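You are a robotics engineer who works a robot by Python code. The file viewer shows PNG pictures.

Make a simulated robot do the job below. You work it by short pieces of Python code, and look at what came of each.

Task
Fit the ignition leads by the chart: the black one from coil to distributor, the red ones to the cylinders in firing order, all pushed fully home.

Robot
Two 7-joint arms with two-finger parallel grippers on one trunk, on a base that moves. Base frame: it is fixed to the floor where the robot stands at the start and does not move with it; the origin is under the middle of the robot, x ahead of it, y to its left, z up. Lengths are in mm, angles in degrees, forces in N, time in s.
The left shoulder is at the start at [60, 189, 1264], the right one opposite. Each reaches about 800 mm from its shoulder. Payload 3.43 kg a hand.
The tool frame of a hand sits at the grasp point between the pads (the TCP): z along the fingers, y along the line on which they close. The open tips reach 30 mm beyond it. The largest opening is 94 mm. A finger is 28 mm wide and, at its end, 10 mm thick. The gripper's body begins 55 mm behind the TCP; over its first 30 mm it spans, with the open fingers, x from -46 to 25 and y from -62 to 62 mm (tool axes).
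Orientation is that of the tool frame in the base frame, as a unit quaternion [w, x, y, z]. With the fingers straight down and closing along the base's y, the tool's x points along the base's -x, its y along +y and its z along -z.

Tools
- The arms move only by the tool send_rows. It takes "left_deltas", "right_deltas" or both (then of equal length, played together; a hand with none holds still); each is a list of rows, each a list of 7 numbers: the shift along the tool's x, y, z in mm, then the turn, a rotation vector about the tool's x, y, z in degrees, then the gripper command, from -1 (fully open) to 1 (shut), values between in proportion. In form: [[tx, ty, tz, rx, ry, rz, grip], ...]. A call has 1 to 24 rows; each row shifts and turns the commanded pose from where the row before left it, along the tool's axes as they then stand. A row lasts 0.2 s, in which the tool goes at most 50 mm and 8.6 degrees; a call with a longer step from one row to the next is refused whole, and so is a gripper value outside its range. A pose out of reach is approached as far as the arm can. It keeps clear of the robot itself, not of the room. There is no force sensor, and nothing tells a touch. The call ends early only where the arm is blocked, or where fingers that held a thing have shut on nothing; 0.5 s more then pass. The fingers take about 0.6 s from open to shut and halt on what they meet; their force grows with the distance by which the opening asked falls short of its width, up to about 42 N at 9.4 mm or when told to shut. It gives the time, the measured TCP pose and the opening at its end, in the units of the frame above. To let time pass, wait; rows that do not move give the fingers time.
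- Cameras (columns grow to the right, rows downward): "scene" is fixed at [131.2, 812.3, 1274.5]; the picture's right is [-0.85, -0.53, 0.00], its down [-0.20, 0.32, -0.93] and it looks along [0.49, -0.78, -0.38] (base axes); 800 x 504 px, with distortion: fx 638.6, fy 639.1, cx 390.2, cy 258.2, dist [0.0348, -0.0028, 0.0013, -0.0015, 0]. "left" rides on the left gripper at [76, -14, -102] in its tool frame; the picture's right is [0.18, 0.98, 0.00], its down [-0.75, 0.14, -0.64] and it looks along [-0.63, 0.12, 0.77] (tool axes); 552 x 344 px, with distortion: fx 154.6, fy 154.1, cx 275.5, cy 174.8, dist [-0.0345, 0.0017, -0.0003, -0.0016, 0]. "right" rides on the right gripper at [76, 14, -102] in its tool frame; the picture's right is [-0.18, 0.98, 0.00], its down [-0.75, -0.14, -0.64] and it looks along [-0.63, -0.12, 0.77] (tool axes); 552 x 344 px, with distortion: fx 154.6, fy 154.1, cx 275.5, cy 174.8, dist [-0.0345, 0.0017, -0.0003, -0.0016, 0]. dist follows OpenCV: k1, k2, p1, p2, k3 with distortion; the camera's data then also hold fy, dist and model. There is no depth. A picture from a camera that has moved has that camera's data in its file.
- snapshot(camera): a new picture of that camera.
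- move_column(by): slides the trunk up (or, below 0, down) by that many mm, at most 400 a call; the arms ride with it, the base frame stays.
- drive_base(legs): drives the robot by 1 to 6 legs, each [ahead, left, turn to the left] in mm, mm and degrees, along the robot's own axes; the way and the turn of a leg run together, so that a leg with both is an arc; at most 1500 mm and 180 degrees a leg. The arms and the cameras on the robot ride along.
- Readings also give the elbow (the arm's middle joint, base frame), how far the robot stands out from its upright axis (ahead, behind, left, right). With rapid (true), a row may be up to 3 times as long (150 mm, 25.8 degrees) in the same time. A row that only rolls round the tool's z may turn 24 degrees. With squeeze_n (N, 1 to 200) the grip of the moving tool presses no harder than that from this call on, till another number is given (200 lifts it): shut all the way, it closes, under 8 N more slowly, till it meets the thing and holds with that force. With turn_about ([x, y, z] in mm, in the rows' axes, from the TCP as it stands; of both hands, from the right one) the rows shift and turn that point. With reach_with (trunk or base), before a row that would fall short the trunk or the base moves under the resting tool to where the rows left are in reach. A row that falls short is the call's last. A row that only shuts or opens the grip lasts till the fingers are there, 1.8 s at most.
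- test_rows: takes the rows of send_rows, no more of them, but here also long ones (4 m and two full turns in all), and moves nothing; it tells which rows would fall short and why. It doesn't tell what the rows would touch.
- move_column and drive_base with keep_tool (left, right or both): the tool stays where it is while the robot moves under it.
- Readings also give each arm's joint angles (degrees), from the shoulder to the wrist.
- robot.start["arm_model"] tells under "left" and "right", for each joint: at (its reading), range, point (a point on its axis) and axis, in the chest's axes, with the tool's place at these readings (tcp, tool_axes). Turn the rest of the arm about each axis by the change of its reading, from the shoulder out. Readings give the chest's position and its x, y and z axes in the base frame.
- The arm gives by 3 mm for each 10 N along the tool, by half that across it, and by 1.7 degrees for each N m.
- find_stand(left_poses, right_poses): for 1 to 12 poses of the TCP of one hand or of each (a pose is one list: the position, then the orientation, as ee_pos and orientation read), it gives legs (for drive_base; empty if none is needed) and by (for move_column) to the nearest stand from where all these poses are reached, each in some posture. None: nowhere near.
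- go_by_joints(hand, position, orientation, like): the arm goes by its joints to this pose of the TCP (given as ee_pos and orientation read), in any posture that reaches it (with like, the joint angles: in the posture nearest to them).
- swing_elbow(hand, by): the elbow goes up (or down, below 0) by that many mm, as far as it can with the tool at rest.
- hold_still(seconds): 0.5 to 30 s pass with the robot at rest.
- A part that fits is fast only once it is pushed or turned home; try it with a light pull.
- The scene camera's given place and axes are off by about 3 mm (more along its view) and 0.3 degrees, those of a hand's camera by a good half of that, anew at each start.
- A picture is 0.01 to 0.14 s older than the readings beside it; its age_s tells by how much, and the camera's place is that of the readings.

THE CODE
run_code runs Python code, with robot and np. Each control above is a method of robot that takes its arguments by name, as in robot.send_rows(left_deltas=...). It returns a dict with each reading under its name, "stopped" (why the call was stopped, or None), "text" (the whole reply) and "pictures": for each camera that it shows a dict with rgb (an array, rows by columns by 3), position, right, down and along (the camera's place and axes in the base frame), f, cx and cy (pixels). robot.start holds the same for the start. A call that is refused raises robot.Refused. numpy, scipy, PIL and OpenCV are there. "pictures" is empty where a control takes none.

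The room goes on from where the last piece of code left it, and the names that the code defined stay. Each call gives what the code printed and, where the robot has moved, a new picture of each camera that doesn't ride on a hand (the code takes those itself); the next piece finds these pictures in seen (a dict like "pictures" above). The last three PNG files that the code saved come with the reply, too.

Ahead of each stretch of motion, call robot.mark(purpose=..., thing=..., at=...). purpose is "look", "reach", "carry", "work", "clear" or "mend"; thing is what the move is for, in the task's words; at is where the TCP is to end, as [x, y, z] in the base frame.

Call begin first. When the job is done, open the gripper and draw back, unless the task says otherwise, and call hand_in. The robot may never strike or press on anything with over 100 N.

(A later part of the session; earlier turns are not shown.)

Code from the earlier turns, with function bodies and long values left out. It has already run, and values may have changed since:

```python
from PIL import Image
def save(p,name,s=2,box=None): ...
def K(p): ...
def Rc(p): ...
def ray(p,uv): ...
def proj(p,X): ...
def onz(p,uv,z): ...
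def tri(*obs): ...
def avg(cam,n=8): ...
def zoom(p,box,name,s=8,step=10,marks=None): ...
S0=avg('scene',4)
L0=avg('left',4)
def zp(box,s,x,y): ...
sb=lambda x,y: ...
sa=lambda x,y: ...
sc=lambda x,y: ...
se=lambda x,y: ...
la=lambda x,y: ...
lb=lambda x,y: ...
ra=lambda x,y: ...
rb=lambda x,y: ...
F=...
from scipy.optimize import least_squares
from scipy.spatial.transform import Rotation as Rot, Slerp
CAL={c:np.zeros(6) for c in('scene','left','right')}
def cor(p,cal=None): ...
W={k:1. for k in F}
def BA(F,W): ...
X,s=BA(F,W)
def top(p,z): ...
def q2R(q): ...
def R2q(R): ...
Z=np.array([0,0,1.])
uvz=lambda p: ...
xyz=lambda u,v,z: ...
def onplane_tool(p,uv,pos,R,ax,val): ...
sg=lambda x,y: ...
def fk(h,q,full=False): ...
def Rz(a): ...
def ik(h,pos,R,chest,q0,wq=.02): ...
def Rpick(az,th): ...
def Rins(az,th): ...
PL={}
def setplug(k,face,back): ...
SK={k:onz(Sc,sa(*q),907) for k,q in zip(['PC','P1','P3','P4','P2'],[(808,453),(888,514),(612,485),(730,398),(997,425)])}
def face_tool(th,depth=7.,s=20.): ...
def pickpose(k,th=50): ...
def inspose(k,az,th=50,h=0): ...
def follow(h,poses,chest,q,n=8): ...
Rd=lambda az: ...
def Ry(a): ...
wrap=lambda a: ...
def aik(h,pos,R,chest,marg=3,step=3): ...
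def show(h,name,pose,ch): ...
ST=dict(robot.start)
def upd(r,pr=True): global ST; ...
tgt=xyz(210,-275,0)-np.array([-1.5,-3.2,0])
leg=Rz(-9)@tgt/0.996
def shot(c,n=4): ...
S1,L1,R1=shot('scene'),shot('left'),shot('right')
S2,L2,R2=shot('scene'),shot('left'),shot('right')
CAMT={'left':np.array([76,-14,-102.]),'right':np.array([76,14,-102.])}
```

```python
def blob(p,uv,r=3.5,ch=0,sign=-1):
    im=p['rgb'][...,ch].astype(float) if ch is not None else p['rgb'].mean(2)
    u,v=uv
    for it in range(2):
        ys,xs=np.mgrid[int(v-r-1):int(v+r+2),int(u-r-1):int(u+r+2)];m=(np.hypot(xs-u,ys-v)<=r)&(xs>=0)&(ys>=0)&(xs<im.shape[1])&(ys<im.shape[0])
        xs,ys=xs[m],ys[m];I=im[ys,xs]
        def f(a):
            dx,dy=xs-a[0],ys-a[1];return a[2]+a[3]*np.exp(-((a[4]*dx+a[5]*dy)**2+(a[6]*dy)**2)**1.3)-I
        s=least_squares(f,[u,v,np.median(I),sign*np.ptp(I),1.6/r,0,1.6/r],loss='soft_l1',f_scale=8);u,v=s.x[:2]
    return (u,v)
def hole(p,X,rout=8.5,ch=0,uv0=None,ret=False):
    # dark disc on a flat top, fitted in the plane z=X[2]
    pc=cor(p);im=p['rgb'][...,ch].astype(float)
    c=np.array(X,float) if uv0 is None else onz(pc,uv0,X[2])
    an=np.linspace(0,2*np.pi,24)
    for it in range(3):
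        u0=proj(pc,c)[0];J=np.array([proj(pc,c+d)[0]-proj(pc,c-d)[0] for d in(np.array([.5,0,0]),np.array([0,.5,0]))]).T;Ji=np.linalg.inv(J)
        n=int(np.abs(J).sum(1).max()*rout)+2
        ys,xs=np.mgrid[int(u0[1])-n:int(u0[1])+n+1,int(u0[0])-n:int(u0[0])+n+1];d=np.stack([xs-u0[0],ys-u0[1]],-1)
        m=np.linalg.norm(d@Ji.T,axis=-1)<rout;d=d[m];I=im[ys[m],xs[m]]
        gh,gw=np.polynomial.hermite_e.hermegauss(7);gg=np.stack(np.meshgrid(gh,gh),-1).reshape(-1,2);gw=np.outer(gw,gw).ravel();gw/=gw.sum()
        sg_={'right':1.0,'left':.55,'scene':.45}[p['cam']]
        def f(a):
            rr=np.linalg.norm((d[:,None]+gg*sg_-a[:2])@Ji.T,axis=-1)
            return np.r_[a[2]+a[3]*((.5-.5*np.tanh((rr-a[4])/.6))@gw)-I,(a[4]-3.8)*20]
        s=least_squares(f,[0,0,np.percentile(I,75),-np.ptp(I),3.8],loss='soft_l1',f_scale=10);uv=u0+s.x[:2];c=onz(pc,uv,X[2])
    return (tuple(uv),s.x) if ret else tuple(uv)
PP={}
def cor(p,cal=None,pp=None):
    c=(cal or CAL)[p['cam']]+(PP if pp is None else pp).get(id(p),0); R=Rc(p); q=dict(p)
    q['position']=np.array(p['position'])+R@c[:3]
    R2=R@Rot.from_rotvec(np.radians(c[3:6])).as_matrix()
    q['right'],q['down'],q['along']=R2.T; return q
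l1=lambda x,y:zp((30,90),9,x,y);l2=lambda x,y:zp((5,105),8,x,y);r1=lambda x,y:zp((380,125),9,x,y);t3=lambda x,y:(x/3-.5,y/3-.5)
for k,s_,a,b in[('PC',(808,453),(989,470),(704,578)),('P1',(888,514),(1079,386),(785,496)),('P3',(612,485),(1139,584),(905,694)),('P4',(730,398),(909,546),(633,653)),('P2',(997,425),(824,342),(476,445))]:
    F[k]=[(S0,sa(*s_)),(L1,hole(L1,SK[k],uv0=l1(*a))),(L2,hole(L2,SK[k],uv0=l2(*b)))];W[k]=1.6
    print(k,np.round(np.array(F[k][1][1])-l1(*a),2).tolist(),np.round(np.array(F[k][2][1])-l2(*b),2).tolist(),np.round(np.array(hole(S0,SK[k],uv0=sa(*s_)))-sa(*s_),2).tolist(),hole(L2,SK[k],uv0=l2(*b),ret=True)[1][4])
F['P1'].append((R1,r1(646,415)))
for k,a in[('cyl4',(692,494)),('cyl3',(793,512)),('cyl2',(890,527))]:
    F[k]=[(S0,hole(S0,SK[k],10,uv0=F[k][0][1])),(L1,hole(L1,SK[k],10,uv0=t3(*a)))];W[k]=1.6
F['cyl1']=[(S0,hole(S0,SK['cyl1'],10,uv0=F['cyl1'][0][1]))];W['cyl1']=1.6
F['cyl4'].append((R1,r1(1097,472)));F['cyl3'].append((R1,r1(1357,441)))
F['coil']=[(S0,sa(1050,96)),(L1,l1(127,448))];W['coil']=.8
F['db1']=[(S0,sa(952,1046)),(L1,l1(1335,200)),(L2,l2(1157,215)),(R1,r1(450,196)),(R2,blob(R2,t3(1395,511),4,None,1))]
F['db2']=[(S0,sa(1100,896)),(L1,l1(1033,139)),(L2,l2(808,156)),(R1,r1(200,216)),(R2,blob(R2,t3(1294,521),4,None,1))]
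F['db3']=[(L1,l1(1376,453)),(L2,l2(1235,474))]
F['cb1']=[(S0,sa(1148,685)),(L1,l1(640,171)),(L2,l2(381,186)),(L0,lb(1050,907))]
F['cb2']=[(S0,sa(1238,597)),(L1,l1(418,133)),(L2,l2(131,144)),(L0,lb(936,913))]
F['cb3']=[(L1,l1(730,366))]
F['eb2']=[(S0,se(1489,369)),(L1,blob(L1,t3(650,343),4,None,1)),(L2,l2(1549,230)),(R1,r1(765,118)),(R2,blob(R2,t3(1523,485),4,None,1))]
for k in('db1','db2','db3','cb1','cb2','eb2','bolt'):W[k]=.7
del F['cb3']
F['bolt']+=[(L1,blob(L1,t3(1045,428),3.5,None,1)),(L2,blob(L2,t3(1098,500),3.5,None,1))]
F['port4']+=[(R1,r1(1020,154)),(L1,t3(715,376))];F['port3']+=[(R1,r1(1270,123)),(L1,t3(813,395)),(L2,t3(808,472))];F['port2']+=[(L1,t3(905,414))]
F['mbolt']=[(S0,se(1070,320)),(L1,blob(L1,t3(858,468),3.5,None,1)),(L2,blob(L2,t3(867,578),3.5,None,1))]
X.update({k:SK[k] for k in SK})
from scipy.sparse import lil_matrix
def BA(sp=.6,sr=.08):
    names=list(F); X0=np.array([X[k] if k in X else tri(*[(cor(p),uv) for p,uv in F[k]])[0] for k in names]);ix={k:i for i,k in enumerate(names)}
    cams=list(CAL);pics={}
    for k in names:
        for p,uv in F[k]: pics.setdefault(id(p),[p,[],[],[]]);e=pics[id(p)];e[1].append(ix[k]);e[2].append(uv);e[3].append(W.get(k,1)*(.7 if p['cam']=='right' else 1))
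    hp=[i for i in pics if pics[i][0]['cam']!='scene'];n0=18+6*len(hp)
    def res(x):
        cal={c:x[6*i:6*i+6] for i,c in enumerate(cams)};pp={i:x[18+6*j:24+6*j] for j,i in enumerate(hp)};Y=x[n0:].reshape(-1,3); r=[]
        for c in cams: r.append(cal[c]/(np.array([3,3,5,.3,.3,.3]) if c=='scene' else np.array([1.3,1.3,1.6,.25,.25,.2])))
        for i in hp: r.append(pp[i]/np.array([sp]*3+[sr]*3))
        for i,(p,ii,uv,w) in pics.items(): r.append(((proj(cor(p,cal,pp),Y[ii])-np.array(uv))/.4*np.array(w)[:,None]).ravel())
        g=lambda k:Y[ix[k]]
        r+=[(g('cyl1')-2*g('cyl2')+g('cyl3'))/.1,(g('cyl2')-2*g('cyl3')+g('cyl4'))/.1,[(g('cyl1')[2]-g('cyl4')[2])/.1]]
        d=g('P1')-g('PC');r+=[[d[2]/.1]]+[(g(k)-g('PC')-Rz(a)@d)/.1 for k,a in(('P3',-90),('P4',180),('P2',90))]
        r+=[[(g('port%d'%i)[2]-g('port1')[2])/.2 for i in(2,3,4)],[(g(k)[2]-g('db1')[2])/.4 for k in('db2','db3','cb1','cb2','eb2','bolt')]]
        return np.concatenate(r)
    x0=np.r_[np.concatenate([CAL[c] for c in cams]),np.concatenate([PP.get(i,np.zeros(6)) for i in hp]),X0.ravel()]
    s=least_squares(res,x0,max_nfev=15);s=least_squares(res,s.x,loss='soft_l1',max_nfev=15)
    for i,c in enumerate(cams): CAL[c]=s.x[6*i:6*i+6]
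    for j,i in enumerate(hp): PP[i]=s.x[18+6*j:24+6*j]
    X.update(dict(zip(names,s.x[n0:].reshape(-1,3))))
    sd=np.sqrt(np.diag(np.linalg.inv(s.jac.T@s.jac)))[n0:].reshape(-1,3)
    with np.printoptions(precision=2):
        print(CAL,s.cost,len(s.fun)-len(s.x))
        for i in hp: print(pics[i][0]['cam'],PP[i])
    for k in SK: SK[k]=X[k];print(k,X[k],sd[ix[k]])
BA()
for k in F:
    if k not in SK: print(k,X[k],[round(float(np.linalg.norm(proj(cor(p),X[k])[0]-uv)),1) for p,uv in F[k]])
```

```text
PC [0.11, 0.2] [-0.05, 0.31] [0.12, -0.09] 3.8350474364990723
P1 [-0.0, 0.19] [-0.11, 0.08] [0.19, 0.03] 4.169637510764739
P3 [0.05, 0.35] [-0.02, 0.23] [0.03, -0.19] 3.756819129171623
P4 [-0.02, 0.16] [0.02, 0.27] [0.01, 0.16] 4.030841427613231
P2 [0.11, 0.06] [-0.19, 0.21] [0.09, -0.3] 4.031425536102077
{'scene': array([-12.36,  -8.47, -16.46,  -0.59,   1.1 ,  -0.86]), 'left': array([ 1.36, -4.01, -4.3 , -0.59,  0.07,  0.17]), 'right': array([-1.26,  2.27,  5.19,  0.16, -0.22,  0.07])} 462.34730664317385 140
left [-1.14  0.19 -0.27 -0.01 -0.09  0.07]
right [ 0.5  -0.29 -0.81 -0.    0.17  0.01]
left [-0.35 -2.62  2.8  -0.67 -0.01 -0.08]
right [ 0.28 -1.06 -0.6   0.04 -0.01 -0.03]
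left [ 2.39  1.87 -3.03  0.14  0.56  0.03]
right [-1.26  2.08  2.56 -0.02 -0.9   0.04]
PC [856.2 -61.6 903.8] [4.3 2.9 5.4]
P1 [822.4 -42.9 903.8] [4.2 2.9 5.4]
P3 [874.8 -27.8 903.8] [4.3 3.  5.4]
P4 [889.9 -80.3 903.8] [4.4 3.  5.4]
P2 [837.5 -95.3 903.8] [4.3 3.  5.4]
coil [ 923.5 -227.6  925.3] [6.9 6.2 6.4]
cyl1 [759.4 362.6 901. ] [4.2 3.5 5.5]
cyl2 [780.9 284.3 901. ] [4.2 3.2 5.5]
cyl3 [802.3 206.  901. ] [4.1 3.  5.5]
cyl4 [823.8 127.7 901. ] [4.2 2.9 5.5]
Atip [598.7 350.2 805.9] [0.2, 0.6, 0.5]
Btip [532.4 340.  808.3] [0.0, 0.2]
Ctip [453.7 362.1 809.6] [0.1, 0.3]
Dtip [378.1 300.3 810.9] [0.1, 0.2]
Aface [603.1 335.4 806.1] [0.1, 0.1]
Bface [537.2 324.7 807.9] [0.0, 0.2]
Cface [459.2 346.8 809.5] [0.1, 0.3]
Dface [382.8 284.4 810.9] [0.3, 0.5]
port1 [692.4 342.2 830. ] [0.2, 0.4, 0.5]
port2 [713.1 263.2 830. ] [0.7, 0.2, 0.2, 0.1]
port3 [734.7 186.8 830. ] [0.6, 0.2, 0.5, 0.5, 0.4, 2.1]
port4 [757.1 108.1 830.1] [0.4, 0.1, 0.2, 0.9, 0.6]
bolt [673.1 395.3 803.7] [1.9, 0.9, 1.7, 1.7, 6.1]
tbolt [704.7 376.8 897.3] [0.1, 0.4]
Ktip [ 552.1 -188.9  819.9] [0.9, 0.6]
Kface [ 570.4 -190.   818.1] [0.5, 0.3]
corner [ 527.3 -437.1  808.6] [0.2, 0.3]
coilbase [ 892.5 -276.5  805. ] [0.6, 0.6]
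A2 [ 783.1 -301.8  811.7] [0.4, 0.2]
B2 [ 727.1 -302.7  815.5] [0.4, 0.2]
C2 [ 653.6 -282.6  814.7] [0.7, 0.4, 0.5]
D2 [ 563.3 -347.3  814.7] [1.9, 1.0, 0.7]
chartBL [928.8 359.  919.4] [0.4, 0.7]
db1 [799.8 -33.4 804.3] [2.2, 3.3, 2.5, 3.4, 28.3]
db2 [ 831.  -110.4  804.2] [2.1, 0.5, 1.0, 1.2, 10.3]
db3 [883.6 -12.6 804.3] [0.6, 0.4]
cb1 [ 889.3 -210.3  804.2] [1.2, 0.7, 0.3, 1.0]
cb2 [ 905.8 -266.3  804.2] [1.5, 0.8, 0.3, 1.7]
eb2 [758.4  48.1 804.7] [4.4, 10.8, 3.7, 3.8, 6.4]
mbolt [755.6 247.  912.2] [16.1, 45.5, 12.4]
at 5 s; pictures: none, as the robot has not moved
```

```python
def blob(p,uv,r=3.5,ch=None,sign=1):
    im=p['rgb'][...,ch].astype(float) if ch is not None else p['rgb'].min(2).astype(float)
    u,v=uv
    for it in range(4):
        ys,xs=np.mgrid[int(v-r-1):int(v+r+2),int(u-r-1):int(u+r+2)];m=(np.hypot(xs-u,ys-v)<=r);xs,ys=xs[m],ys[m];I=sign*im[ys,xs]
        w=np.clip((I-I.min())/np.ptp(I)-.3,0,.4);u,v=(w@xs)/w.sum(),(w@ys)/w.sum()
    if np.hypot(u-uv[0],v-uv[1])>1.2: print('blob moved',uv,u,v);return uv
    return (u,v)
F['db1'][4]=(R2,blob(R2,t3(1395,511)));F['db2'][4]=(R2,blob(R2,t3(1294,521)))
F['eb2'][1]=(L1,blob(L1,t3(650,343)));F['eb2'][4]=(R2,blob(R2,t3(1523,485)))
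F['bolt'][3:]=[(L1,blob(L1,t3(1045,428))),(L2,blob(L2,t3(1098,500)))]
F['mbolt']=[(S0,se(1070,320)),(L1,blob(L1,t3(858,468))),(L2,blob(L2,t3(867,578)))]
PP.clear();CAL.update({c:np.zeros(6) for c in CAL})
BA()
for k in F:
    print(k,X[k],[round(float(np.linalg.norm(proj(cor(p),X[k])[0]-uv)),1) for p,uv in F[k]])
```

```text
blob moved (507.1666666666667, 161.16666666666666) 508.3368948687508 160.57393483709276
{'scene': array([-1.86,  0.21,  2.07, -0.14,  0.4 ,  0.03]), 'left': array([ 0.82,  0.1 , -0.28, -0.31,  0.04,  0.04]), 'right': array([-0.44,  0.39,  0.78, -0.21, -0.15,  0.01])} 15.796693737802455 140
left [-1.01  0.08 -0.12 -0.02 -0.06 -0.04]
right [ 0.11  0.23 -0.19 -0.04  0.08  0.04]
left [ 0.38  0.17  0.07 -0.02  0.04  0.02]
right [-0.08 -0.02  0.18  0.01 -0.06 -0.01]
left [ 0.42 -0.24  0.01  0.02  0.02  0.02]
right [-0.12 -0.12  0.11  0.01 -0.03 -0.02]
PC [855.5 -59.4 906.4] [1.7 1.7 1.6]
P1 [822.3 -41.  906.3] [1.6 1.6 1.6]
P3 [873.9 -26.2 906.4] [1.7 1.7 1.6]
P4 [888.7 -77.8 906.4] [1.8 1.7 1.6]
P2 [837.  -92.5 906.3] [1.7 1.7 1.6]
coil [ 924.6 -227.2  926.2] [3.7 4.  2.7]
cyl1 [755.4 359.2 904.8] [1.8 1.7 1.7]
cyl2 [777.7 282.2 904.8] [1.7 1.6 1.7]
cyl3 [799.9 205.2 904.8] [1.7 1.6 1.7]
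cyl4 [822.2 128.2 904.8] [1.7 1.6 1.7]
Atip [597.7 348.6 810.5] [0.1, 0.2, 0.2]
Btip [533.7 337.9 810.9] [0.1, 0.1]
Ctip [456.2 359.9 811.6] [0.0, 0.0]
Dtip [382.3 299.6 811.5] [0.1, 0.1]
Aface [603.2 333.2 809.6] [0.1, 0.3]
Bface [538.6 322.8 810.4] [0.0, 0.0]
Cface [461.7 344.9 811.4] [0.0, 0.0]
Dface [387.1 283.8 811.2] [0.1, 0.2]
port1 [690.1 340.  834.3] [0.1, 0.3, 0.3]
port2 [712.1 262.8 834.3] [0.2, 0.2, 0.1, 0.4]
port3 [734.4 185.9 834.3] [0.2, 0.4, 0.1, 0.1, 0.3, 0.2]
port4 [756.6 109.6 834.3] [0.3, 0.4, 0.1, 0.3, 0.1]
bolt [668.4 394.5 808.8] [0.1, 0.3, 0.5, 0.2, 0.1]
tbolt [701.2 373.3 900.5] [0.0, 0.0]
Ktip [ 562.3 -198.1  812. ] [0.2, 0.2]
Kface [ 580.5 -198.2  810.8] [0.1, 0.1]
corner [ 537.4 -437.3  801.9] [0.2, 0.7]
coil [ 924.6 -227.2  926.2] [0.0, 0.0]
coilbase [ 894.6 -272.1  808.1] [0.2, 0.3]
cyl4 [822.2 128.2 904.8] [0.1, 0.0, 0.1]
cyl3 [799.9 205.2 904.8] [0.1, 0.1, 0.1]
cyl2 [777.7 282.2 904.8] [0.1, 0.1]
cyl1 [755.4 359.2 904.8] [0.1]
A2 [ 790.5 -303.6  810.1] [0.0, 0.0]
B2 [ 736.8 -308.5  811.3] [0.0, 0.0]
C2 [ 659.3 -281.8  813.6] [0.2, 0.2, 0.6]
D2 [ 569.6 -348.2  812.6] [0.1, 0.1, 0.4]
chartBL [921.5 355.9 925.6] [0.0, 0.2]
PC [855.5 -59.4 906.4] [0.1, 0.1, 0.0]
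P1 [822.3 -41.  906.3] [0.2, 0.1, 0.1, 0.1]
P3 [873.9 -26.2 906.4] [0.1, 0.1, 0.0]
P4 [888.7 -77.8 906.4] [0.1, 0.1, 0.1]
P2 [837.  -92.5 906.3] [0.1, 0.1, 0.1]
db1 [806.7 -32.8 808.7] [0.1, 0.1, 0.2, 0.4, 0.7]
db2 [ 828.1 -107.6  808.7] [0.3, 0.1, 0.4, 0.8, 0.6]
db3 [881.8 -11.8 808.7] [0.2, 0.1]
cb1 [ 888.5 -207.   808.7] [0.1, 0.1, 0.0, 0.2]
cb2 [ 904.9 -262.8  808.7] [0.1, 0.1, 0.1, 0.7]
eb2 [766.8  51.3 808.7] [0.3, 0.4, 0.4, 0.2, 0.6]
mbolt [743.  230.6 899.5] [0.2, 0.1, 0.2]
at 5 s; pictures: none, as the robot has not moved
```

```python
from scipy.interpolate import PchipInterpolator
def gv(gap): return float(np.clip(1-2*gap/94.,-1,1))
CMD={};GR={'left':-1.,'right':-1.}
RCT={h:q2R(ST[h+'_orientation']).T@Rc(p) for h,p in(('left',L2),('right',R2))}
def nomRC(s):
    al=np.array([-.6305,.1185*s,.7671]);al/=np.linalg.norm(al);ri=np.array([.1185*s,.6305,0]);ri/=np.linalg.norm(ri);return np.array([ri,np.cross(al,ri),al]).T
RCT={'left':nomRC(1),'right':nomRC(-1)}
def tcp_cam(p):
    h=p['cam'];R=Rc(p)@RCT[h].T;return np.array(p['position'])-R@CAMT[h],R
def tcp_read(h): return np.array(ST[h+'_ee_pos']),q2R(ST[h+'_orientation'])
def mean_pose(a,b): return (a[0]+b[0])/2,Rot.from_matrix([a[1],b[1]]).mean().as_matrix()
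CMD['left']=mean_pose(tcp_cam(L2),tcp_read('left'));CMD['right']=mean_pose(tcp_cam(R2),tcp_read('right'))
def dense(start,wps,blend=.5):
    P_=np.array([start[0]]+[w[0] for w in wps]);Rs=Rot.from_matrix([start[1]]+[w[1] for w in wps])
    seg=np.maximum(np.maximum(np.linalg.norm(np.diff(P_,axis=0),axis=1)/45,np.degrees((Rs[:-1].inv()*Rs[1:]).magnitude())/8),1e-3)
    t=np.r_[0,np.cumsum(seg)];tt=np.linspace(0,t[-1],400)
    return (PchipInterpolator(t,P_)(tt)),Slerp(t,Rs)(tt)
def sample(start,wps,v=45,w=8,n=None,ease=True):
    P_,Rs=dense(start,wps)
    ds=np.maximum(np.linalg.norm(np.diff(P_,axis=0),axis=1)/v,np.degrees((Rs[:-1].inv()*Rs[1:]).magnitude())/w)+1e-9;s=np.r_[0,np.cumsum(ds)]
    m=n or max(1,int(np.ceil(s[-1]+(1 if ease else 0))));wt=np.ones(m)
    if ease and m>2: wt[0]=wt[-1]=.5
    ss=np.clip(np.cumsum(wt)/wt.sum()*s[-1],0,s[-1]);sl=Slerp(s,Rs)
    return [(np.array([np.interp(x,s,P_[:,i]) for i in range(3)]),sl(x).as_matrix()) for x in ss]
def torows(start,ps,g):
    rows=[];p,R=start
    for i,(p1,R1_) in enumerate(ps):
        rows.append([float(x) for x in np.r_[R.T@(p1-p),np.degrees(Rot.from_matrix(R.T@R1_).as_rotvec())]]+[float(g[i] if np.ndim(g) else g)]);p,R=p1,R1_
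    return rows
def report(h):
    p,R=tcp_read(h);print(h,'t',ST['time_s'],'pos',p,'err',p-CMD[h][0],'rot',np.degrees(Rot.from_matrix(CMD[h][1].T@R).as_rotvec()),'gap',ST[h+'_finger_gap'],'q',ST[h+'_joint angles'],'chest',ST['chest position'][2])
def move(h,wps,gap=None,v=45,w=8,n=None,test=False,ease=True,gfrom=0,**kw):
    ps=sample(CMD[h],wps,v,w,n,ease);g=GR[h] if gap is None else gv(gap)
    rows=torows(CMD[h],ps,[GR[h] if i<gfrom else g for i in range(len(ps))])
    if test:
        if len(ps)>24: rows=torows(CMD[h],sample(CMD[h],wps,v,w,24),g)
        print(len(ps),robot.test_rows(**{h+'_deltas':rows})['text']);return
    for i in range(0,len(rows),24):
        r=upd(robot.send_rows(**{h+'_deltas':rows[i:i+24]},**kw),False)
        if r['stopped']: print('STOPPED',r['text']);CMD[h]=tcp_read(h);GR[h]=g;return False
    CMD[h]=ps[-1];GR[h]=g;report(h);return True
def up(pose,dz): return (pose[0]+dz*Z,pose[1])
def chest(): return np.array(ST['chest position']),np.array(ST['chest axes']).T
Lc1=cor(L1)
t,b=onz(Lc1,t3(74,115),810.5),onz(Lc1,t3(168,145),810.5);setplug('A2',t+(b-t)/np.linalg.norm(b-t)*17,b);print(t,b,PL['A2'])
pre=up(pickpose('A2'),35);mid=(xyz(660,-330,935),Slerp([0,1],Rot.from_matrix([CMD['left'][1],pre[1]]))(.68).as_matrix())
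move('left',[mid,pre],gap=36,test=True)
```

```text
[ 794.9 -330.3  810.5] [ 786.5 -275.1  810.5] (array([ 792.4, -313.5,  810.5]), np.float64(-81.3516914139403))
13 every row is in reach
at 5 s; pictures: scene
```

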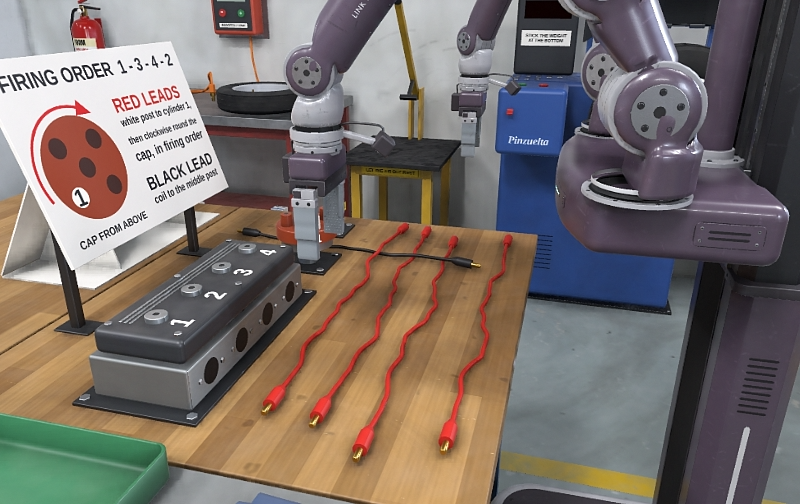

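```python
lst=lambda p:[round(float(x),1) for x in p]
robot.mark(purpose='reach',thing='red lead 1, distributor end',at=lst(pickpose('A2')[0]))
move('left',[mid,pre],gap=36)
S3,L3,R3=shot('scene'),shot('left'),shot('right')
print(tcp_cam(L3)[0]-CMD['left'][0],tcp_cam(R3)[0]-CMD['right'][0],tcp_read('right')[0]-CMD['right'][0])
save(L3,'l.png',3);zoom(L3,(225,90,335,190),'a.png',10)
```

```text
left t 7.7 pos [ 785.4 -284.6  869.5] err [-2.6  0.3  0. ] rot [-0.3 -0.3  0.1] gap 36.1 q [-35.4, 66.3, 12.4, 61.0, 63.5, 40.2, 65.2] chest 1150.4
[-3.8  3.4  1.1] [ 0.8 -0.2 -1.3] [ 1.2  0.1 -1.9]
at 8 s; pictures: scene, l.png, a.png
```

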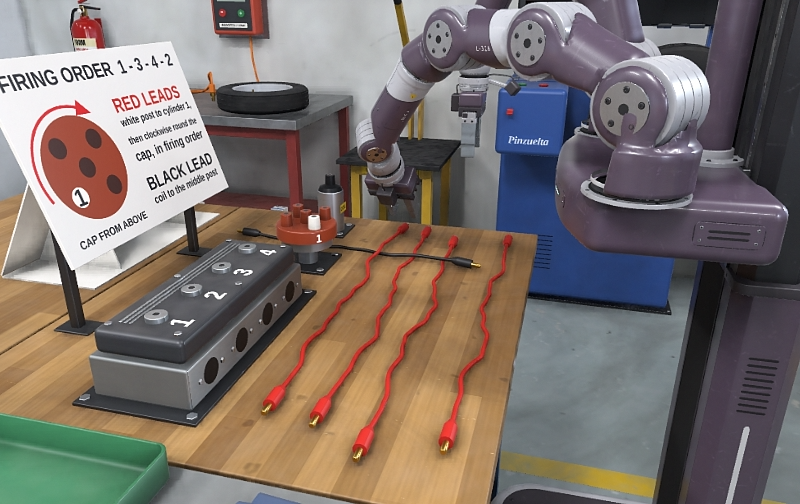

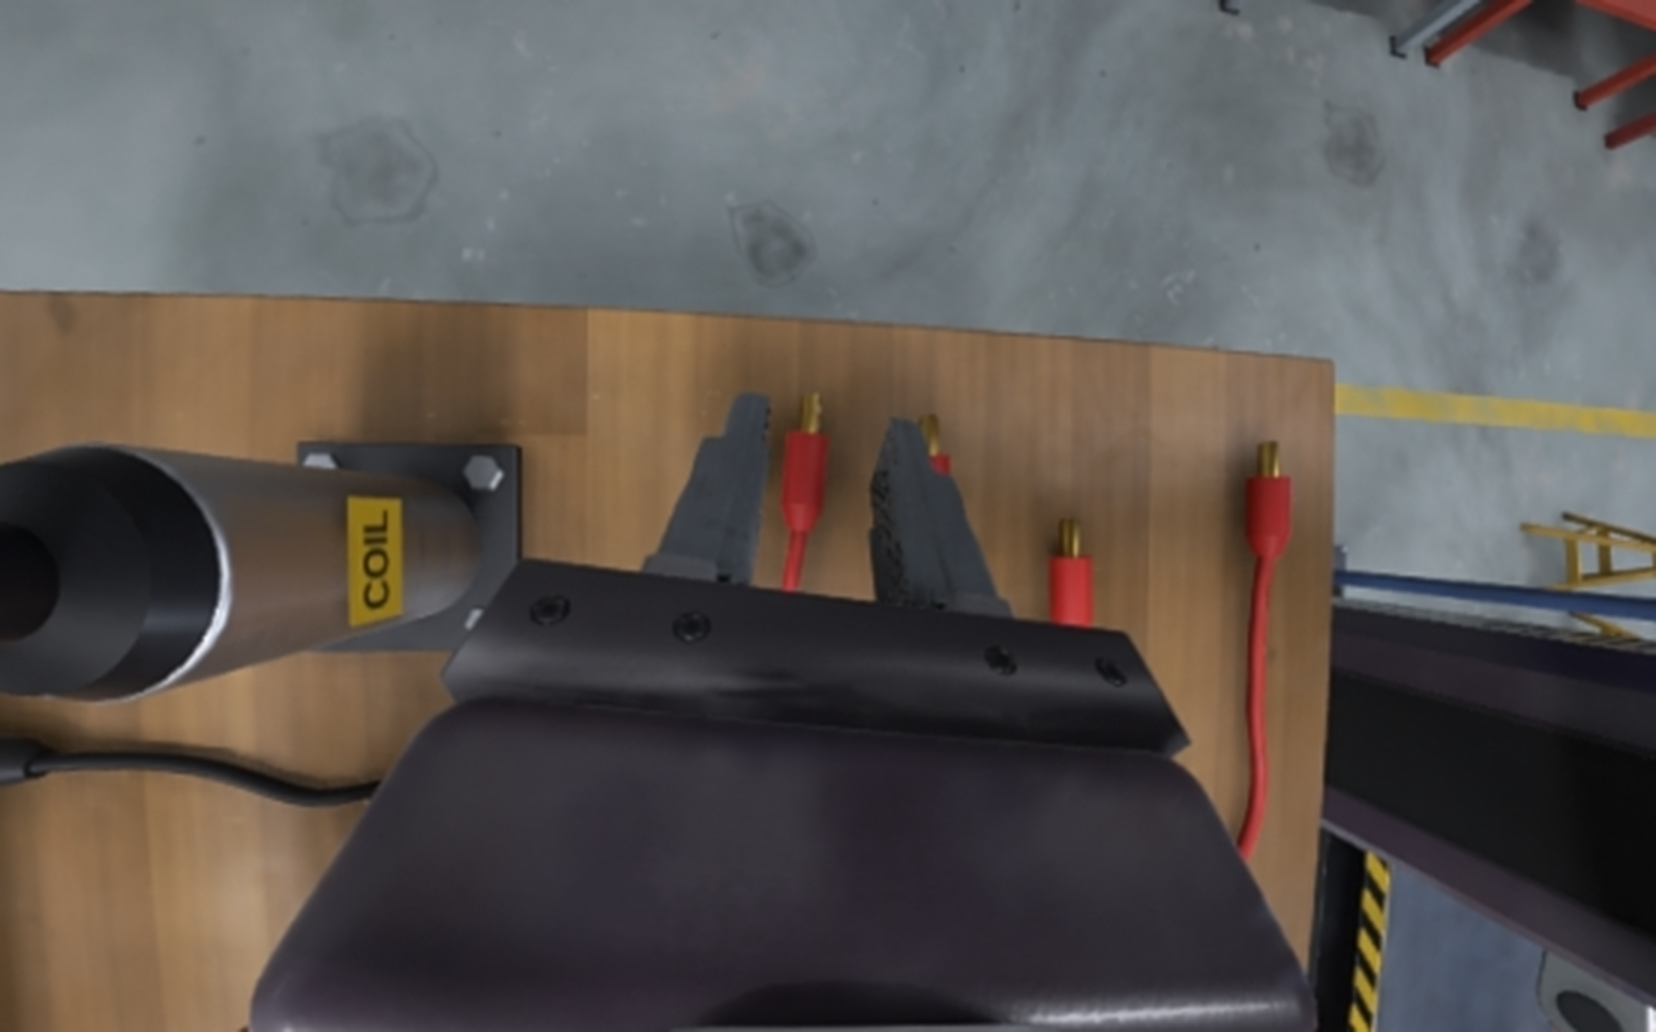

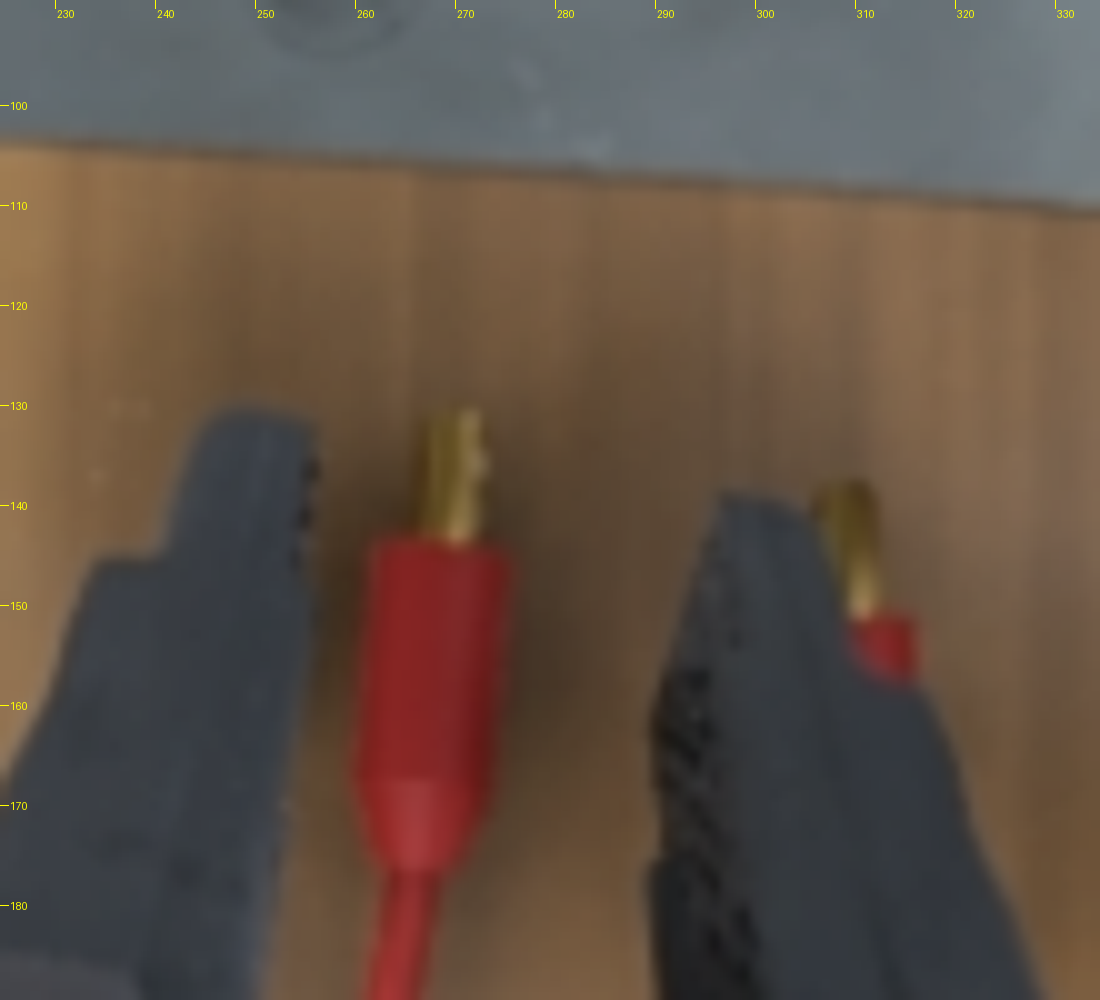

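```python
zoom(L3,(335,110,455,215),'a.png',9);zoom(L3,(0,135,190,275),'b.png',7);zoom(R2,(350,60,450,160),'c.png',9)
```

```text
at 8 s; pictures: a.png, b.png, c.png
```

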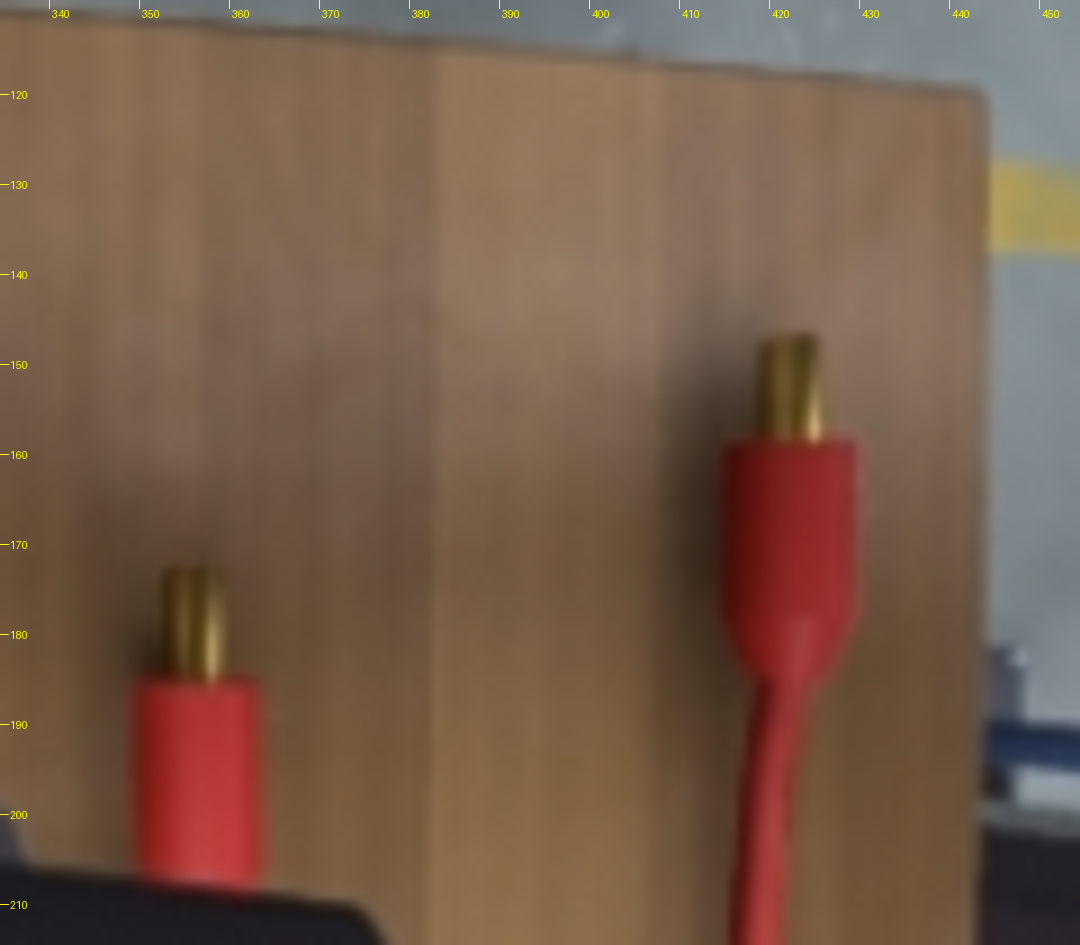

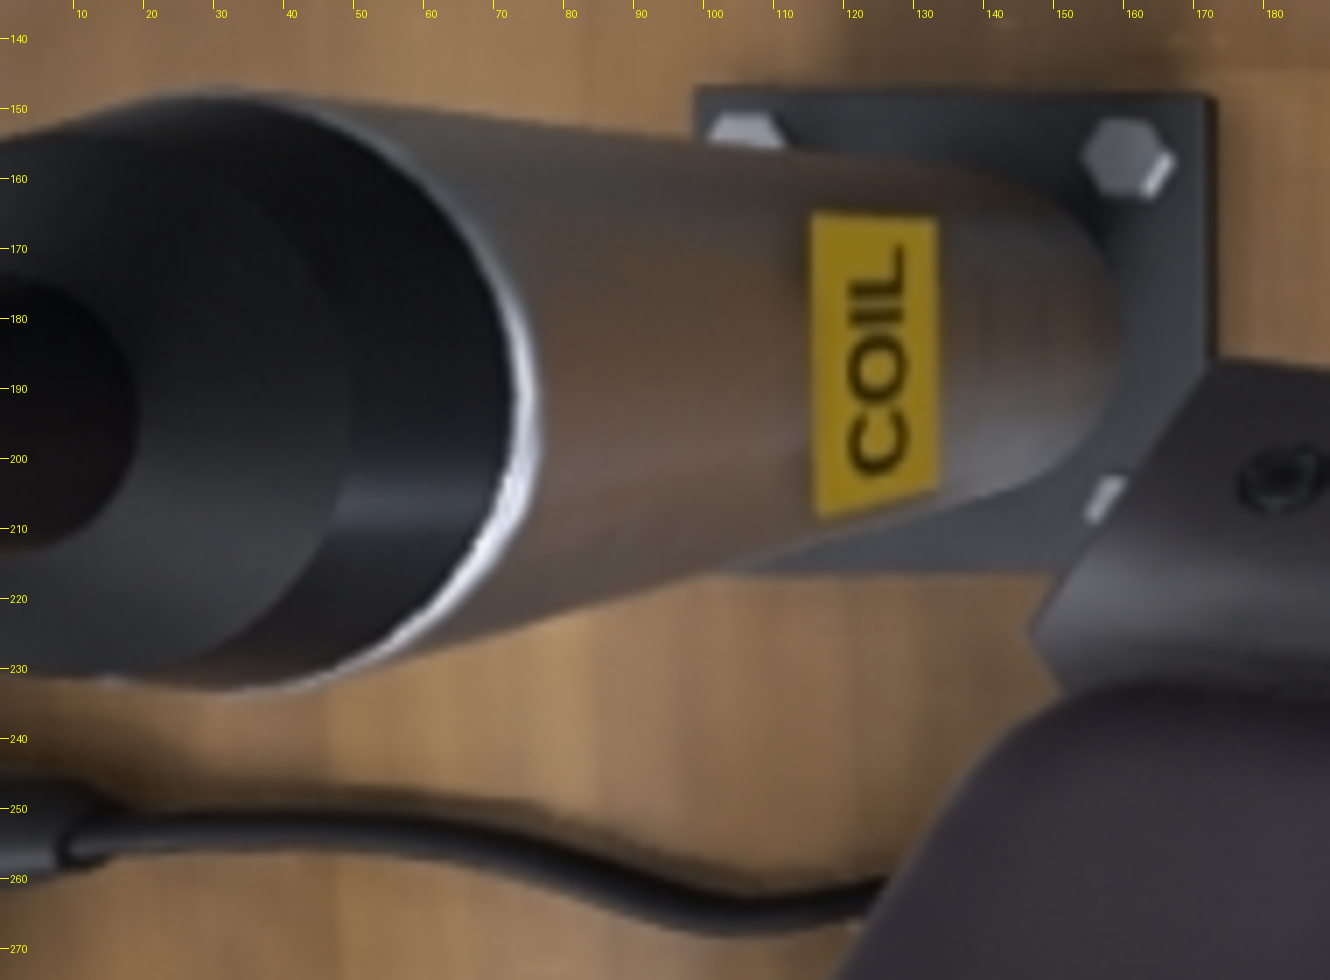

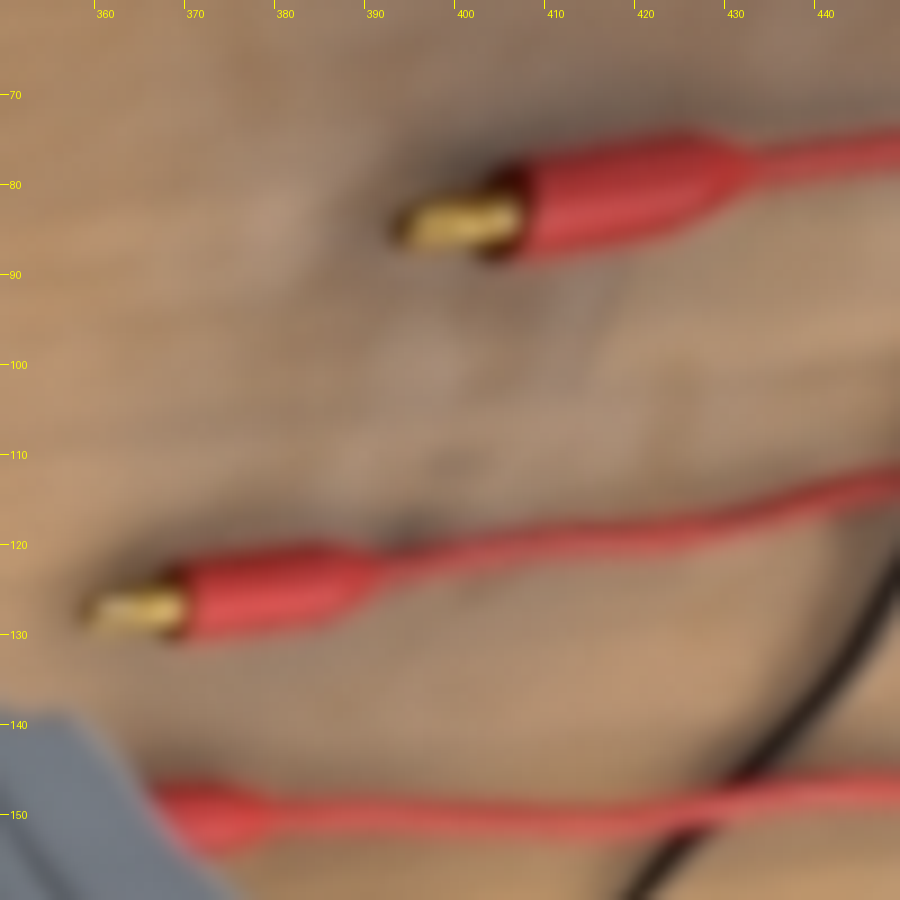

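```python
a3=lambda x,y:zp((335,110),9,x,y);b3=lambda x,y:zp((0,135),7,x,y);c3=lambda x,y:zp((350,60),9,x,y);d3=lambda x,y:zp((225,90),10,x,y)
F['cb2'].append((L3,b3(1124,158)));F['corner'].append((L3,a3(990,90)));F['coilbase']+=[(L3,b3(1212,95)),(L1,l1(366,81)),(L2,l2(62,87))]
F['C2f']=[(L3,a3(195,680)),(R2,c3(505,216))];F['C2t']=[(L3,a3(190,566)),(R2,c3(403,230)),(R1,t3(1093,221)),(L0,lb(515,448))]
F['B2t']=[(L3,d3(843,480)),(R2,c3(86,612)),(R1,t3(1022,324)),(L1,t3(33,15)),(L0,lb(570,615))]
F['D2t']=[(L3,a3(790,335)),(R1,t3(1060,22)),(L0,lb(117,148))]
F['K2b']=[(L3,b3(75,845)),(L1,l1(1003,657)),(S0,sa(355,685))]
F['A2t']=[(L3,d3(455,410)),(L1,t3(78,116)),(L0,lb(660,717))]
for k in('C2f','C2t','B2t','D2t','K2b','A2t'):W[k]=.6
F['A2'].append((L3,d3(433,690)));F['D2'].append((L3,a3(790,560)))
BA(1.,.1)
for k in('cb2','corner','coilbase','C2f','C2t','B2t','D2t','K2b','A2t','A2','D2','Aface','Dface'):
    print(k,X[k],[round(float(np.linalg.norm(proj(cor(p),X[k])[0]-uv)),1) for p,uv in F[k]])
Lc3=cor(L3)
pts=[onz(Lc3,d3(*q),810.5) for q in[(455,410),(443,542),(424,782),(416,875),(369,560),(511,565),(422,480),(487,480)]]
print(pts,[np.linalg.norm(pts[i]-pts[j]) for i,j in[(0,1),(1,2),(2,3),(4,5),(6,7)]])
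setplug('A2',pts[1],pts[3]);print(PL['A2'])
```

```text
{'scene': array([-0.17,  0.72,  2.48, -0.16,  0.26,  0.04]), 'left': array([ 1.17,  0.26,  0.23, -0.26,  0.25, -0.01]), 'right': array([ 0.03,  0.48,  0.62, -0.25, -0.08, -0.06])} 20.38522310830944 176
left [-1.97  0.01 -0.15 -0.04 -0.04 -0.02]
right [ 0.34  0.35 -0.25 -0.03  0.06  0.03]
left [ 0.76  0.49  0.01 -0.02  0.01  0.03]
right [-0.21  0.12  0.43 -0.01 -0.05 -0.02]
left [ 0.84 -0.06 -0.18  0.01 -0.    0.01]
left [ 0.16 -0.25  0.44  0.02  0.08 -0.02]
right [-0.1  -0.19  0.07  0.01 -0.02 -0.02]
PC [855.3 -57.1 906. ] [1.2 1.  1.5]
P1 [822.2 -38.9 906. ] [1.2 1.  1.5]
P3 [873.6 -24.  906. ] [1.3 1.  1.5]
P4 [888.5 -75.4 906. ] [1.3 1.1 1.5]
P2 [837.1 -90.3 906. ] [1.2 1.1 1.5]
coil [ 924.3 -224.   926. ] [3.4 3.5 2.6]
cyl1 [754.5 360.6 904.8] [1.6 1.5 1.6]
cyl2 [776.9 283.8 904.8] [1.4 1.3 1.6]
cyl3 [799.2 207.  904.8] [1.3 1.2 1.6]
cyl4 [821.6 130.2 904.8] [1.3 1.1 1.6]
cb2 [ 904.4 -258.9  808.8] [0.1, 0.2, 0.0, 0.7, 0.2]
corner [ 539.1 -436.5  800.8] [0.2, 0.7, 0.0]
coilbase [ 896.4 -272.3  805.8] [0.2, 0.7, 0.5, 0.3, 0.3]
C2f [ 665.5 -294.5  810.6] [0.1, 0.2]
C2t [ 670.3 -310.5  809.3] [0.0, 0.2, 0.3, 0.1]
B2t [ 745.2 -333.8  809.1] [0.2, 0.3, 0.3, 0.2, 0.1]
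D2t [ 578.8 -376.4  810.2] [0.2, 0.4, 0.1]
K2b [1024.6 -110.6  813.1] [0.3, 1.0, 0.9]
A2t [ 794.6 -326.5  809.1] [0.5, 0.4, 0.2]
A2 [ 786.8 -293.1  813.3] [0.2, 0.6, 0.3]
D2 [ 570.  -342.6  812.4] [0.4, 0.8, 1.4, 1.1]
Aface [602.7 334.3 809.6] [0.1, 0.3]
Dface [387.1 284.3 810.9] [0.1, 0.1]
[array([ 794.1, -326.4,  810.5]), array([ 790.9, -310.7,  810.5]), array([ 784.8, -282.2,  810.5]), array([ 782.6, -271.1,  810.5]), array([ 798.8, -305.8,  810.5]), array([ 782.3, -310.5,  810.5]), array([ 795.5, -317.1,  810.5]), array([ 788. , -319.5,  810.5])] [np.float64(16.095798550128478), np.float64(29.15109779237092), np.float64(11.302389400211263), np.float64(17.176091526200484), np.float64(7.8820160184222825)]
(array([ 790.9, -310.7,  810.5]), np.float64(-78.04825809975185))
at 8 s; pictures: none, as the robot has not moved
```

```python
ZP=809.7
def face_tool(th,depth=8.,s=22.):
    t=np.radians(th);a=np.array([np.sin(t),0,np.cos(t)]);up_=np.array([np.cos(t),0,-np.sin(t)])
    return np.array([-13,0,29.5])+depth*up_+s*a,a
setplug('A2',onz(Lc3,d3(443,545),ZP),onz(Lc3,d3(416,875),ZP))
CMD['left']=tcp_cam(L3)
move('left',[pickpose('A2')],v=18)
L4=shot('left')
move('left',[CMD['left']],gap=0,n=1)
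L5=shot('left');S5=shot('scene')
print(tcp_cam(L4)[0]-CMD['left'][0],tcp_cam(L5)[0]-CMD['left'][0])
def side(*ims,name='a.png'):
    o=Image.new('RGB',(sum(i.width for i in ims),max(i.height for i in ims)));x=0
    for i in ims:o.paste(i,(x,0));x+=i.width
    o.save(name)
def tproj(p,pts):
    T,R=tcp_cam(p);return proj(cor(p,pp={}),[T+R@np.array(x) for x in pts])
f,a=face_tool(50)
side(zoom(L4,(240,100,320,195),None,10,marks=tproj(L4,[f,f+16*a,f-40*a])),zoom(L5,(240,100,320,195),None,10,marks=tproj(L5,[f,f+16*a,f-40*a])))
zoom(S5,(360,190,450,250),'b.png',12)
```

```text
left t 8.9 pos [ 786.2 -281.8  832.1] err [ 1.8 -1.7 -0.6] rot [ 0.2  0.3 -0. ] gap 36.1 q [-35.5, 70.4, 14.4, 57.9, 69.9, 36.8, 61.0] chest 1150.4
left t 9.4 pos [ 787.6 -282.3  831.6] err [ 3.2 -2.2 -1.1] rot [ 0.1  0.2 -0.1] gap 15.7 q [-35.4, 70.6, 14.2, 57.8, 69.6, 37.0, 61.4] chest 1150.7
[ 3.5 -0.2 -0.2] [ 2.2 -0.4 -0.8]
at 9 s; pictures: scene, a.png, b.png
```

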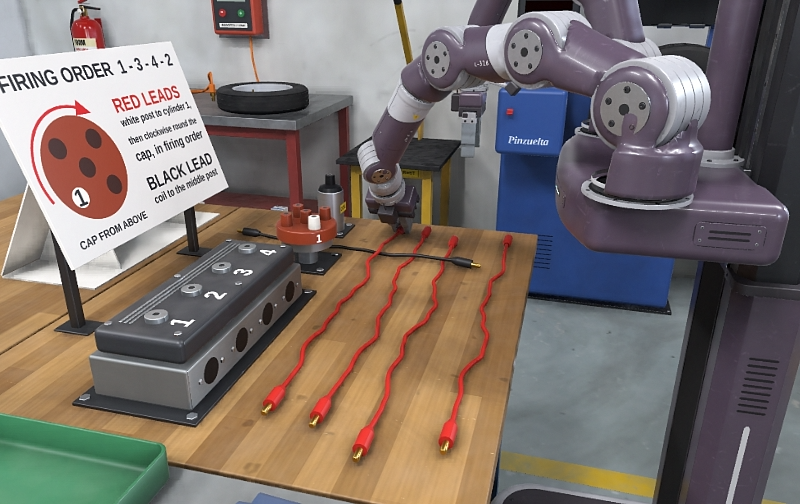

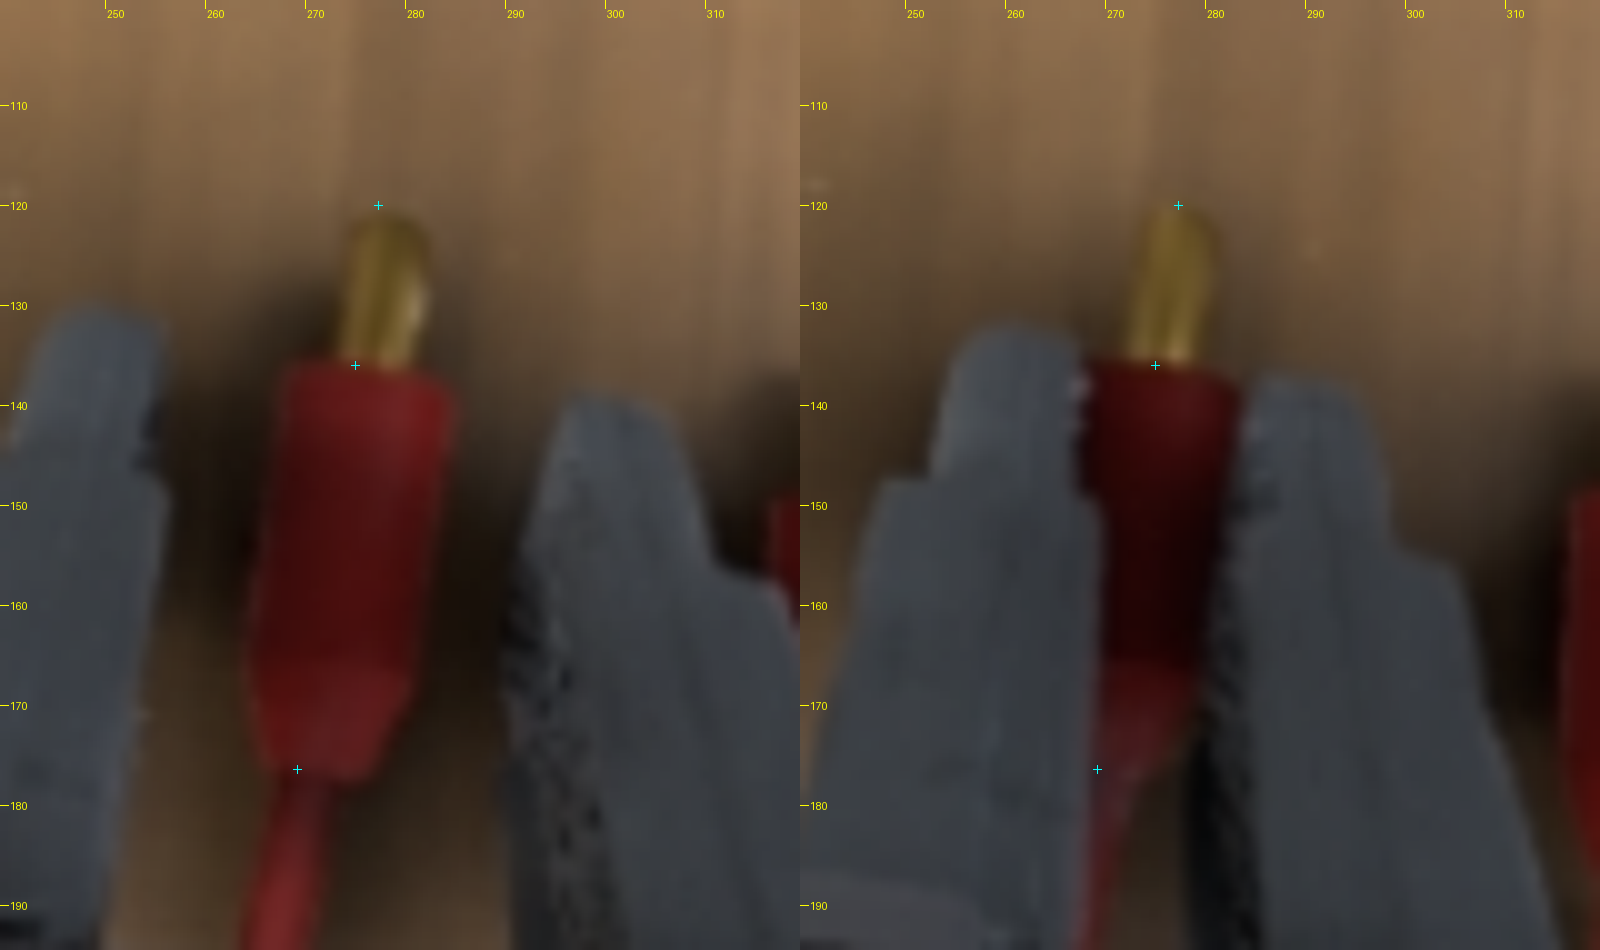

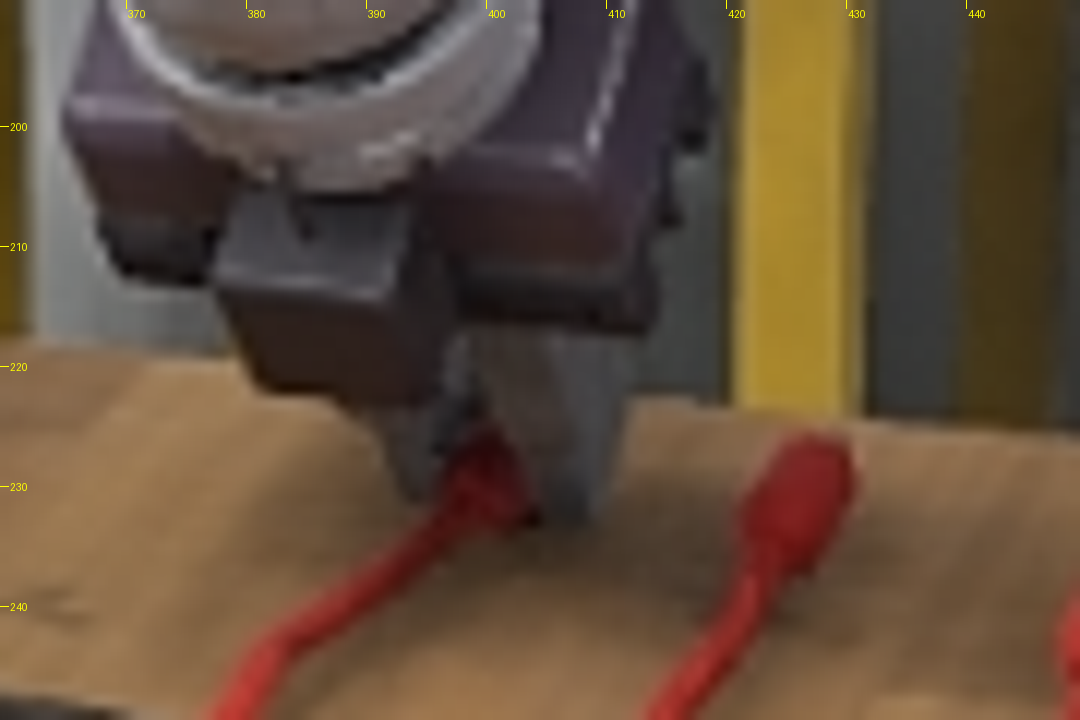

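```python
CMD['left']=(CMD['left'][0]+np.array([2.7,-1.1,-.7]),CMD['left'][1]@Rot.from_rotvec(np.radians([.15,.25,-.05])).as_matrix())
def qnow(h): return np.array(ST[h+'_joint angles'])
def best_q(h,pose,q0=None,branch=None,j3=35):
    q0=qnow(h) if q0 is None else q0
    Q=aik(h,*pose,chest(),marg=6,step=1.5)
    if branch: Q=Q[Q[:,5]*branch>0]
    c=np.sum(((Q-q0)*np.array([1,.3,.2,.3,.5,.5,.5]))**2,1)+((Q[:,2]-j3)*1.5)**2
    return Q[np.argmin(c)]
def fkw(h,q):
    c,Rch=chest();T,R,pts=fk(h,q,True);return c+Rch@T,Rch@R,c+pts@Rch.T
def preview(h,q0,q1,n=8):
    print(np.round(q0),'->',np.round(q1))
    for t in np.linspace(0,1,n+1):
        T,R,pts=fkw(h,q0+(q1-q0)*t);f,a=face_tool(50)
        print(' tip',uvz(T+R@(f+16*a)),'pin dir',np.round(uvz(R@a),2).tolist(),'cam',uvz(T+R@[95,0,-118]),'wrist',uvz(pts[5]))
def posefor(face,az,th=50,ft=None):
    R=Rins(az,th);return np.array(face)-R@(face_tool(th)[0] if ft is None else ft),R
lift=(CMD['left'][0]+xyz(0,20,75),CMD['left'][1])
wait=posefor(xyz(650,-195,985),-5)
qa=best_q('left',lift,j3=14);qb=best_q('left',wait,qa,-1);preview('left',qa,qb)
```

```text
[-33.  57.  16.  67.  66.  39.  64.] -> [-15.   2.  39. 128. -10. -39.   3.]
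 tip [ 675.5 -515.6  884.9] pin dir [-0.07, -1.0, 0.0] cam [ 678.6 -464.8 1059.1] wrist [ 687.6 -336.4 1064.1]
 tip [ 686.1 -451.4  869.8] pin dir [-0.16, -0.97, -0.2] cam [ 656.8 -431.1 1047.8] wrist [ 676.  -307.6 1078.6]
 tip [ 693.8 -387.1  865.6] pin dir [-0.23, -0.89, -0.4] cam [ 632.3 -391.1 1036.2] wrist [ 659.9 -278.5 1092.3]
 tip [ 698.6 -327.5  870.9] pin dir [-0.29, -0.76, -0.58] cam [ 606.2 -345.9 1025.9] wrist [ 639.5 -250.  1105.1]
 tip [ 700.  -276.4  883.8] pin dir [-0.31, -0.6, -0.74] cam [ 580.  -297.7 1018.2] wrist [ 615.  -222.3 1116.6]
 tip [ 697.1 -236.6  902.1] pin dir [-0.29, -0.42, -0.86] cam [ 554.7 -249.2 1013.8] wrist [ 586.6 -196.1 1126.8]
 tip [ 688.7 -209.7  923.5] pin dir [-0.23, -0.25, -0.94] cam [ 531.  -203.5 1012.9] wrist [ 554.7 -171.8 1135.5]
 tip [ 673.6 -196.2  946.3] pin dir [-0.13, -0.1, -0.99] cam [ 508.8 -163.7 1015. ] wrist [ 519.7 -149.7 1142.6]
 tip [ 650.4 -195.2  969.6] pin dir [0.0, -0.0, -1.0] cam [ 487.6 -132.4 1019.3] wrist [ 482.1 -130.3 1148. ]
at 9 s; pictures: none, as the robot has not moved
```

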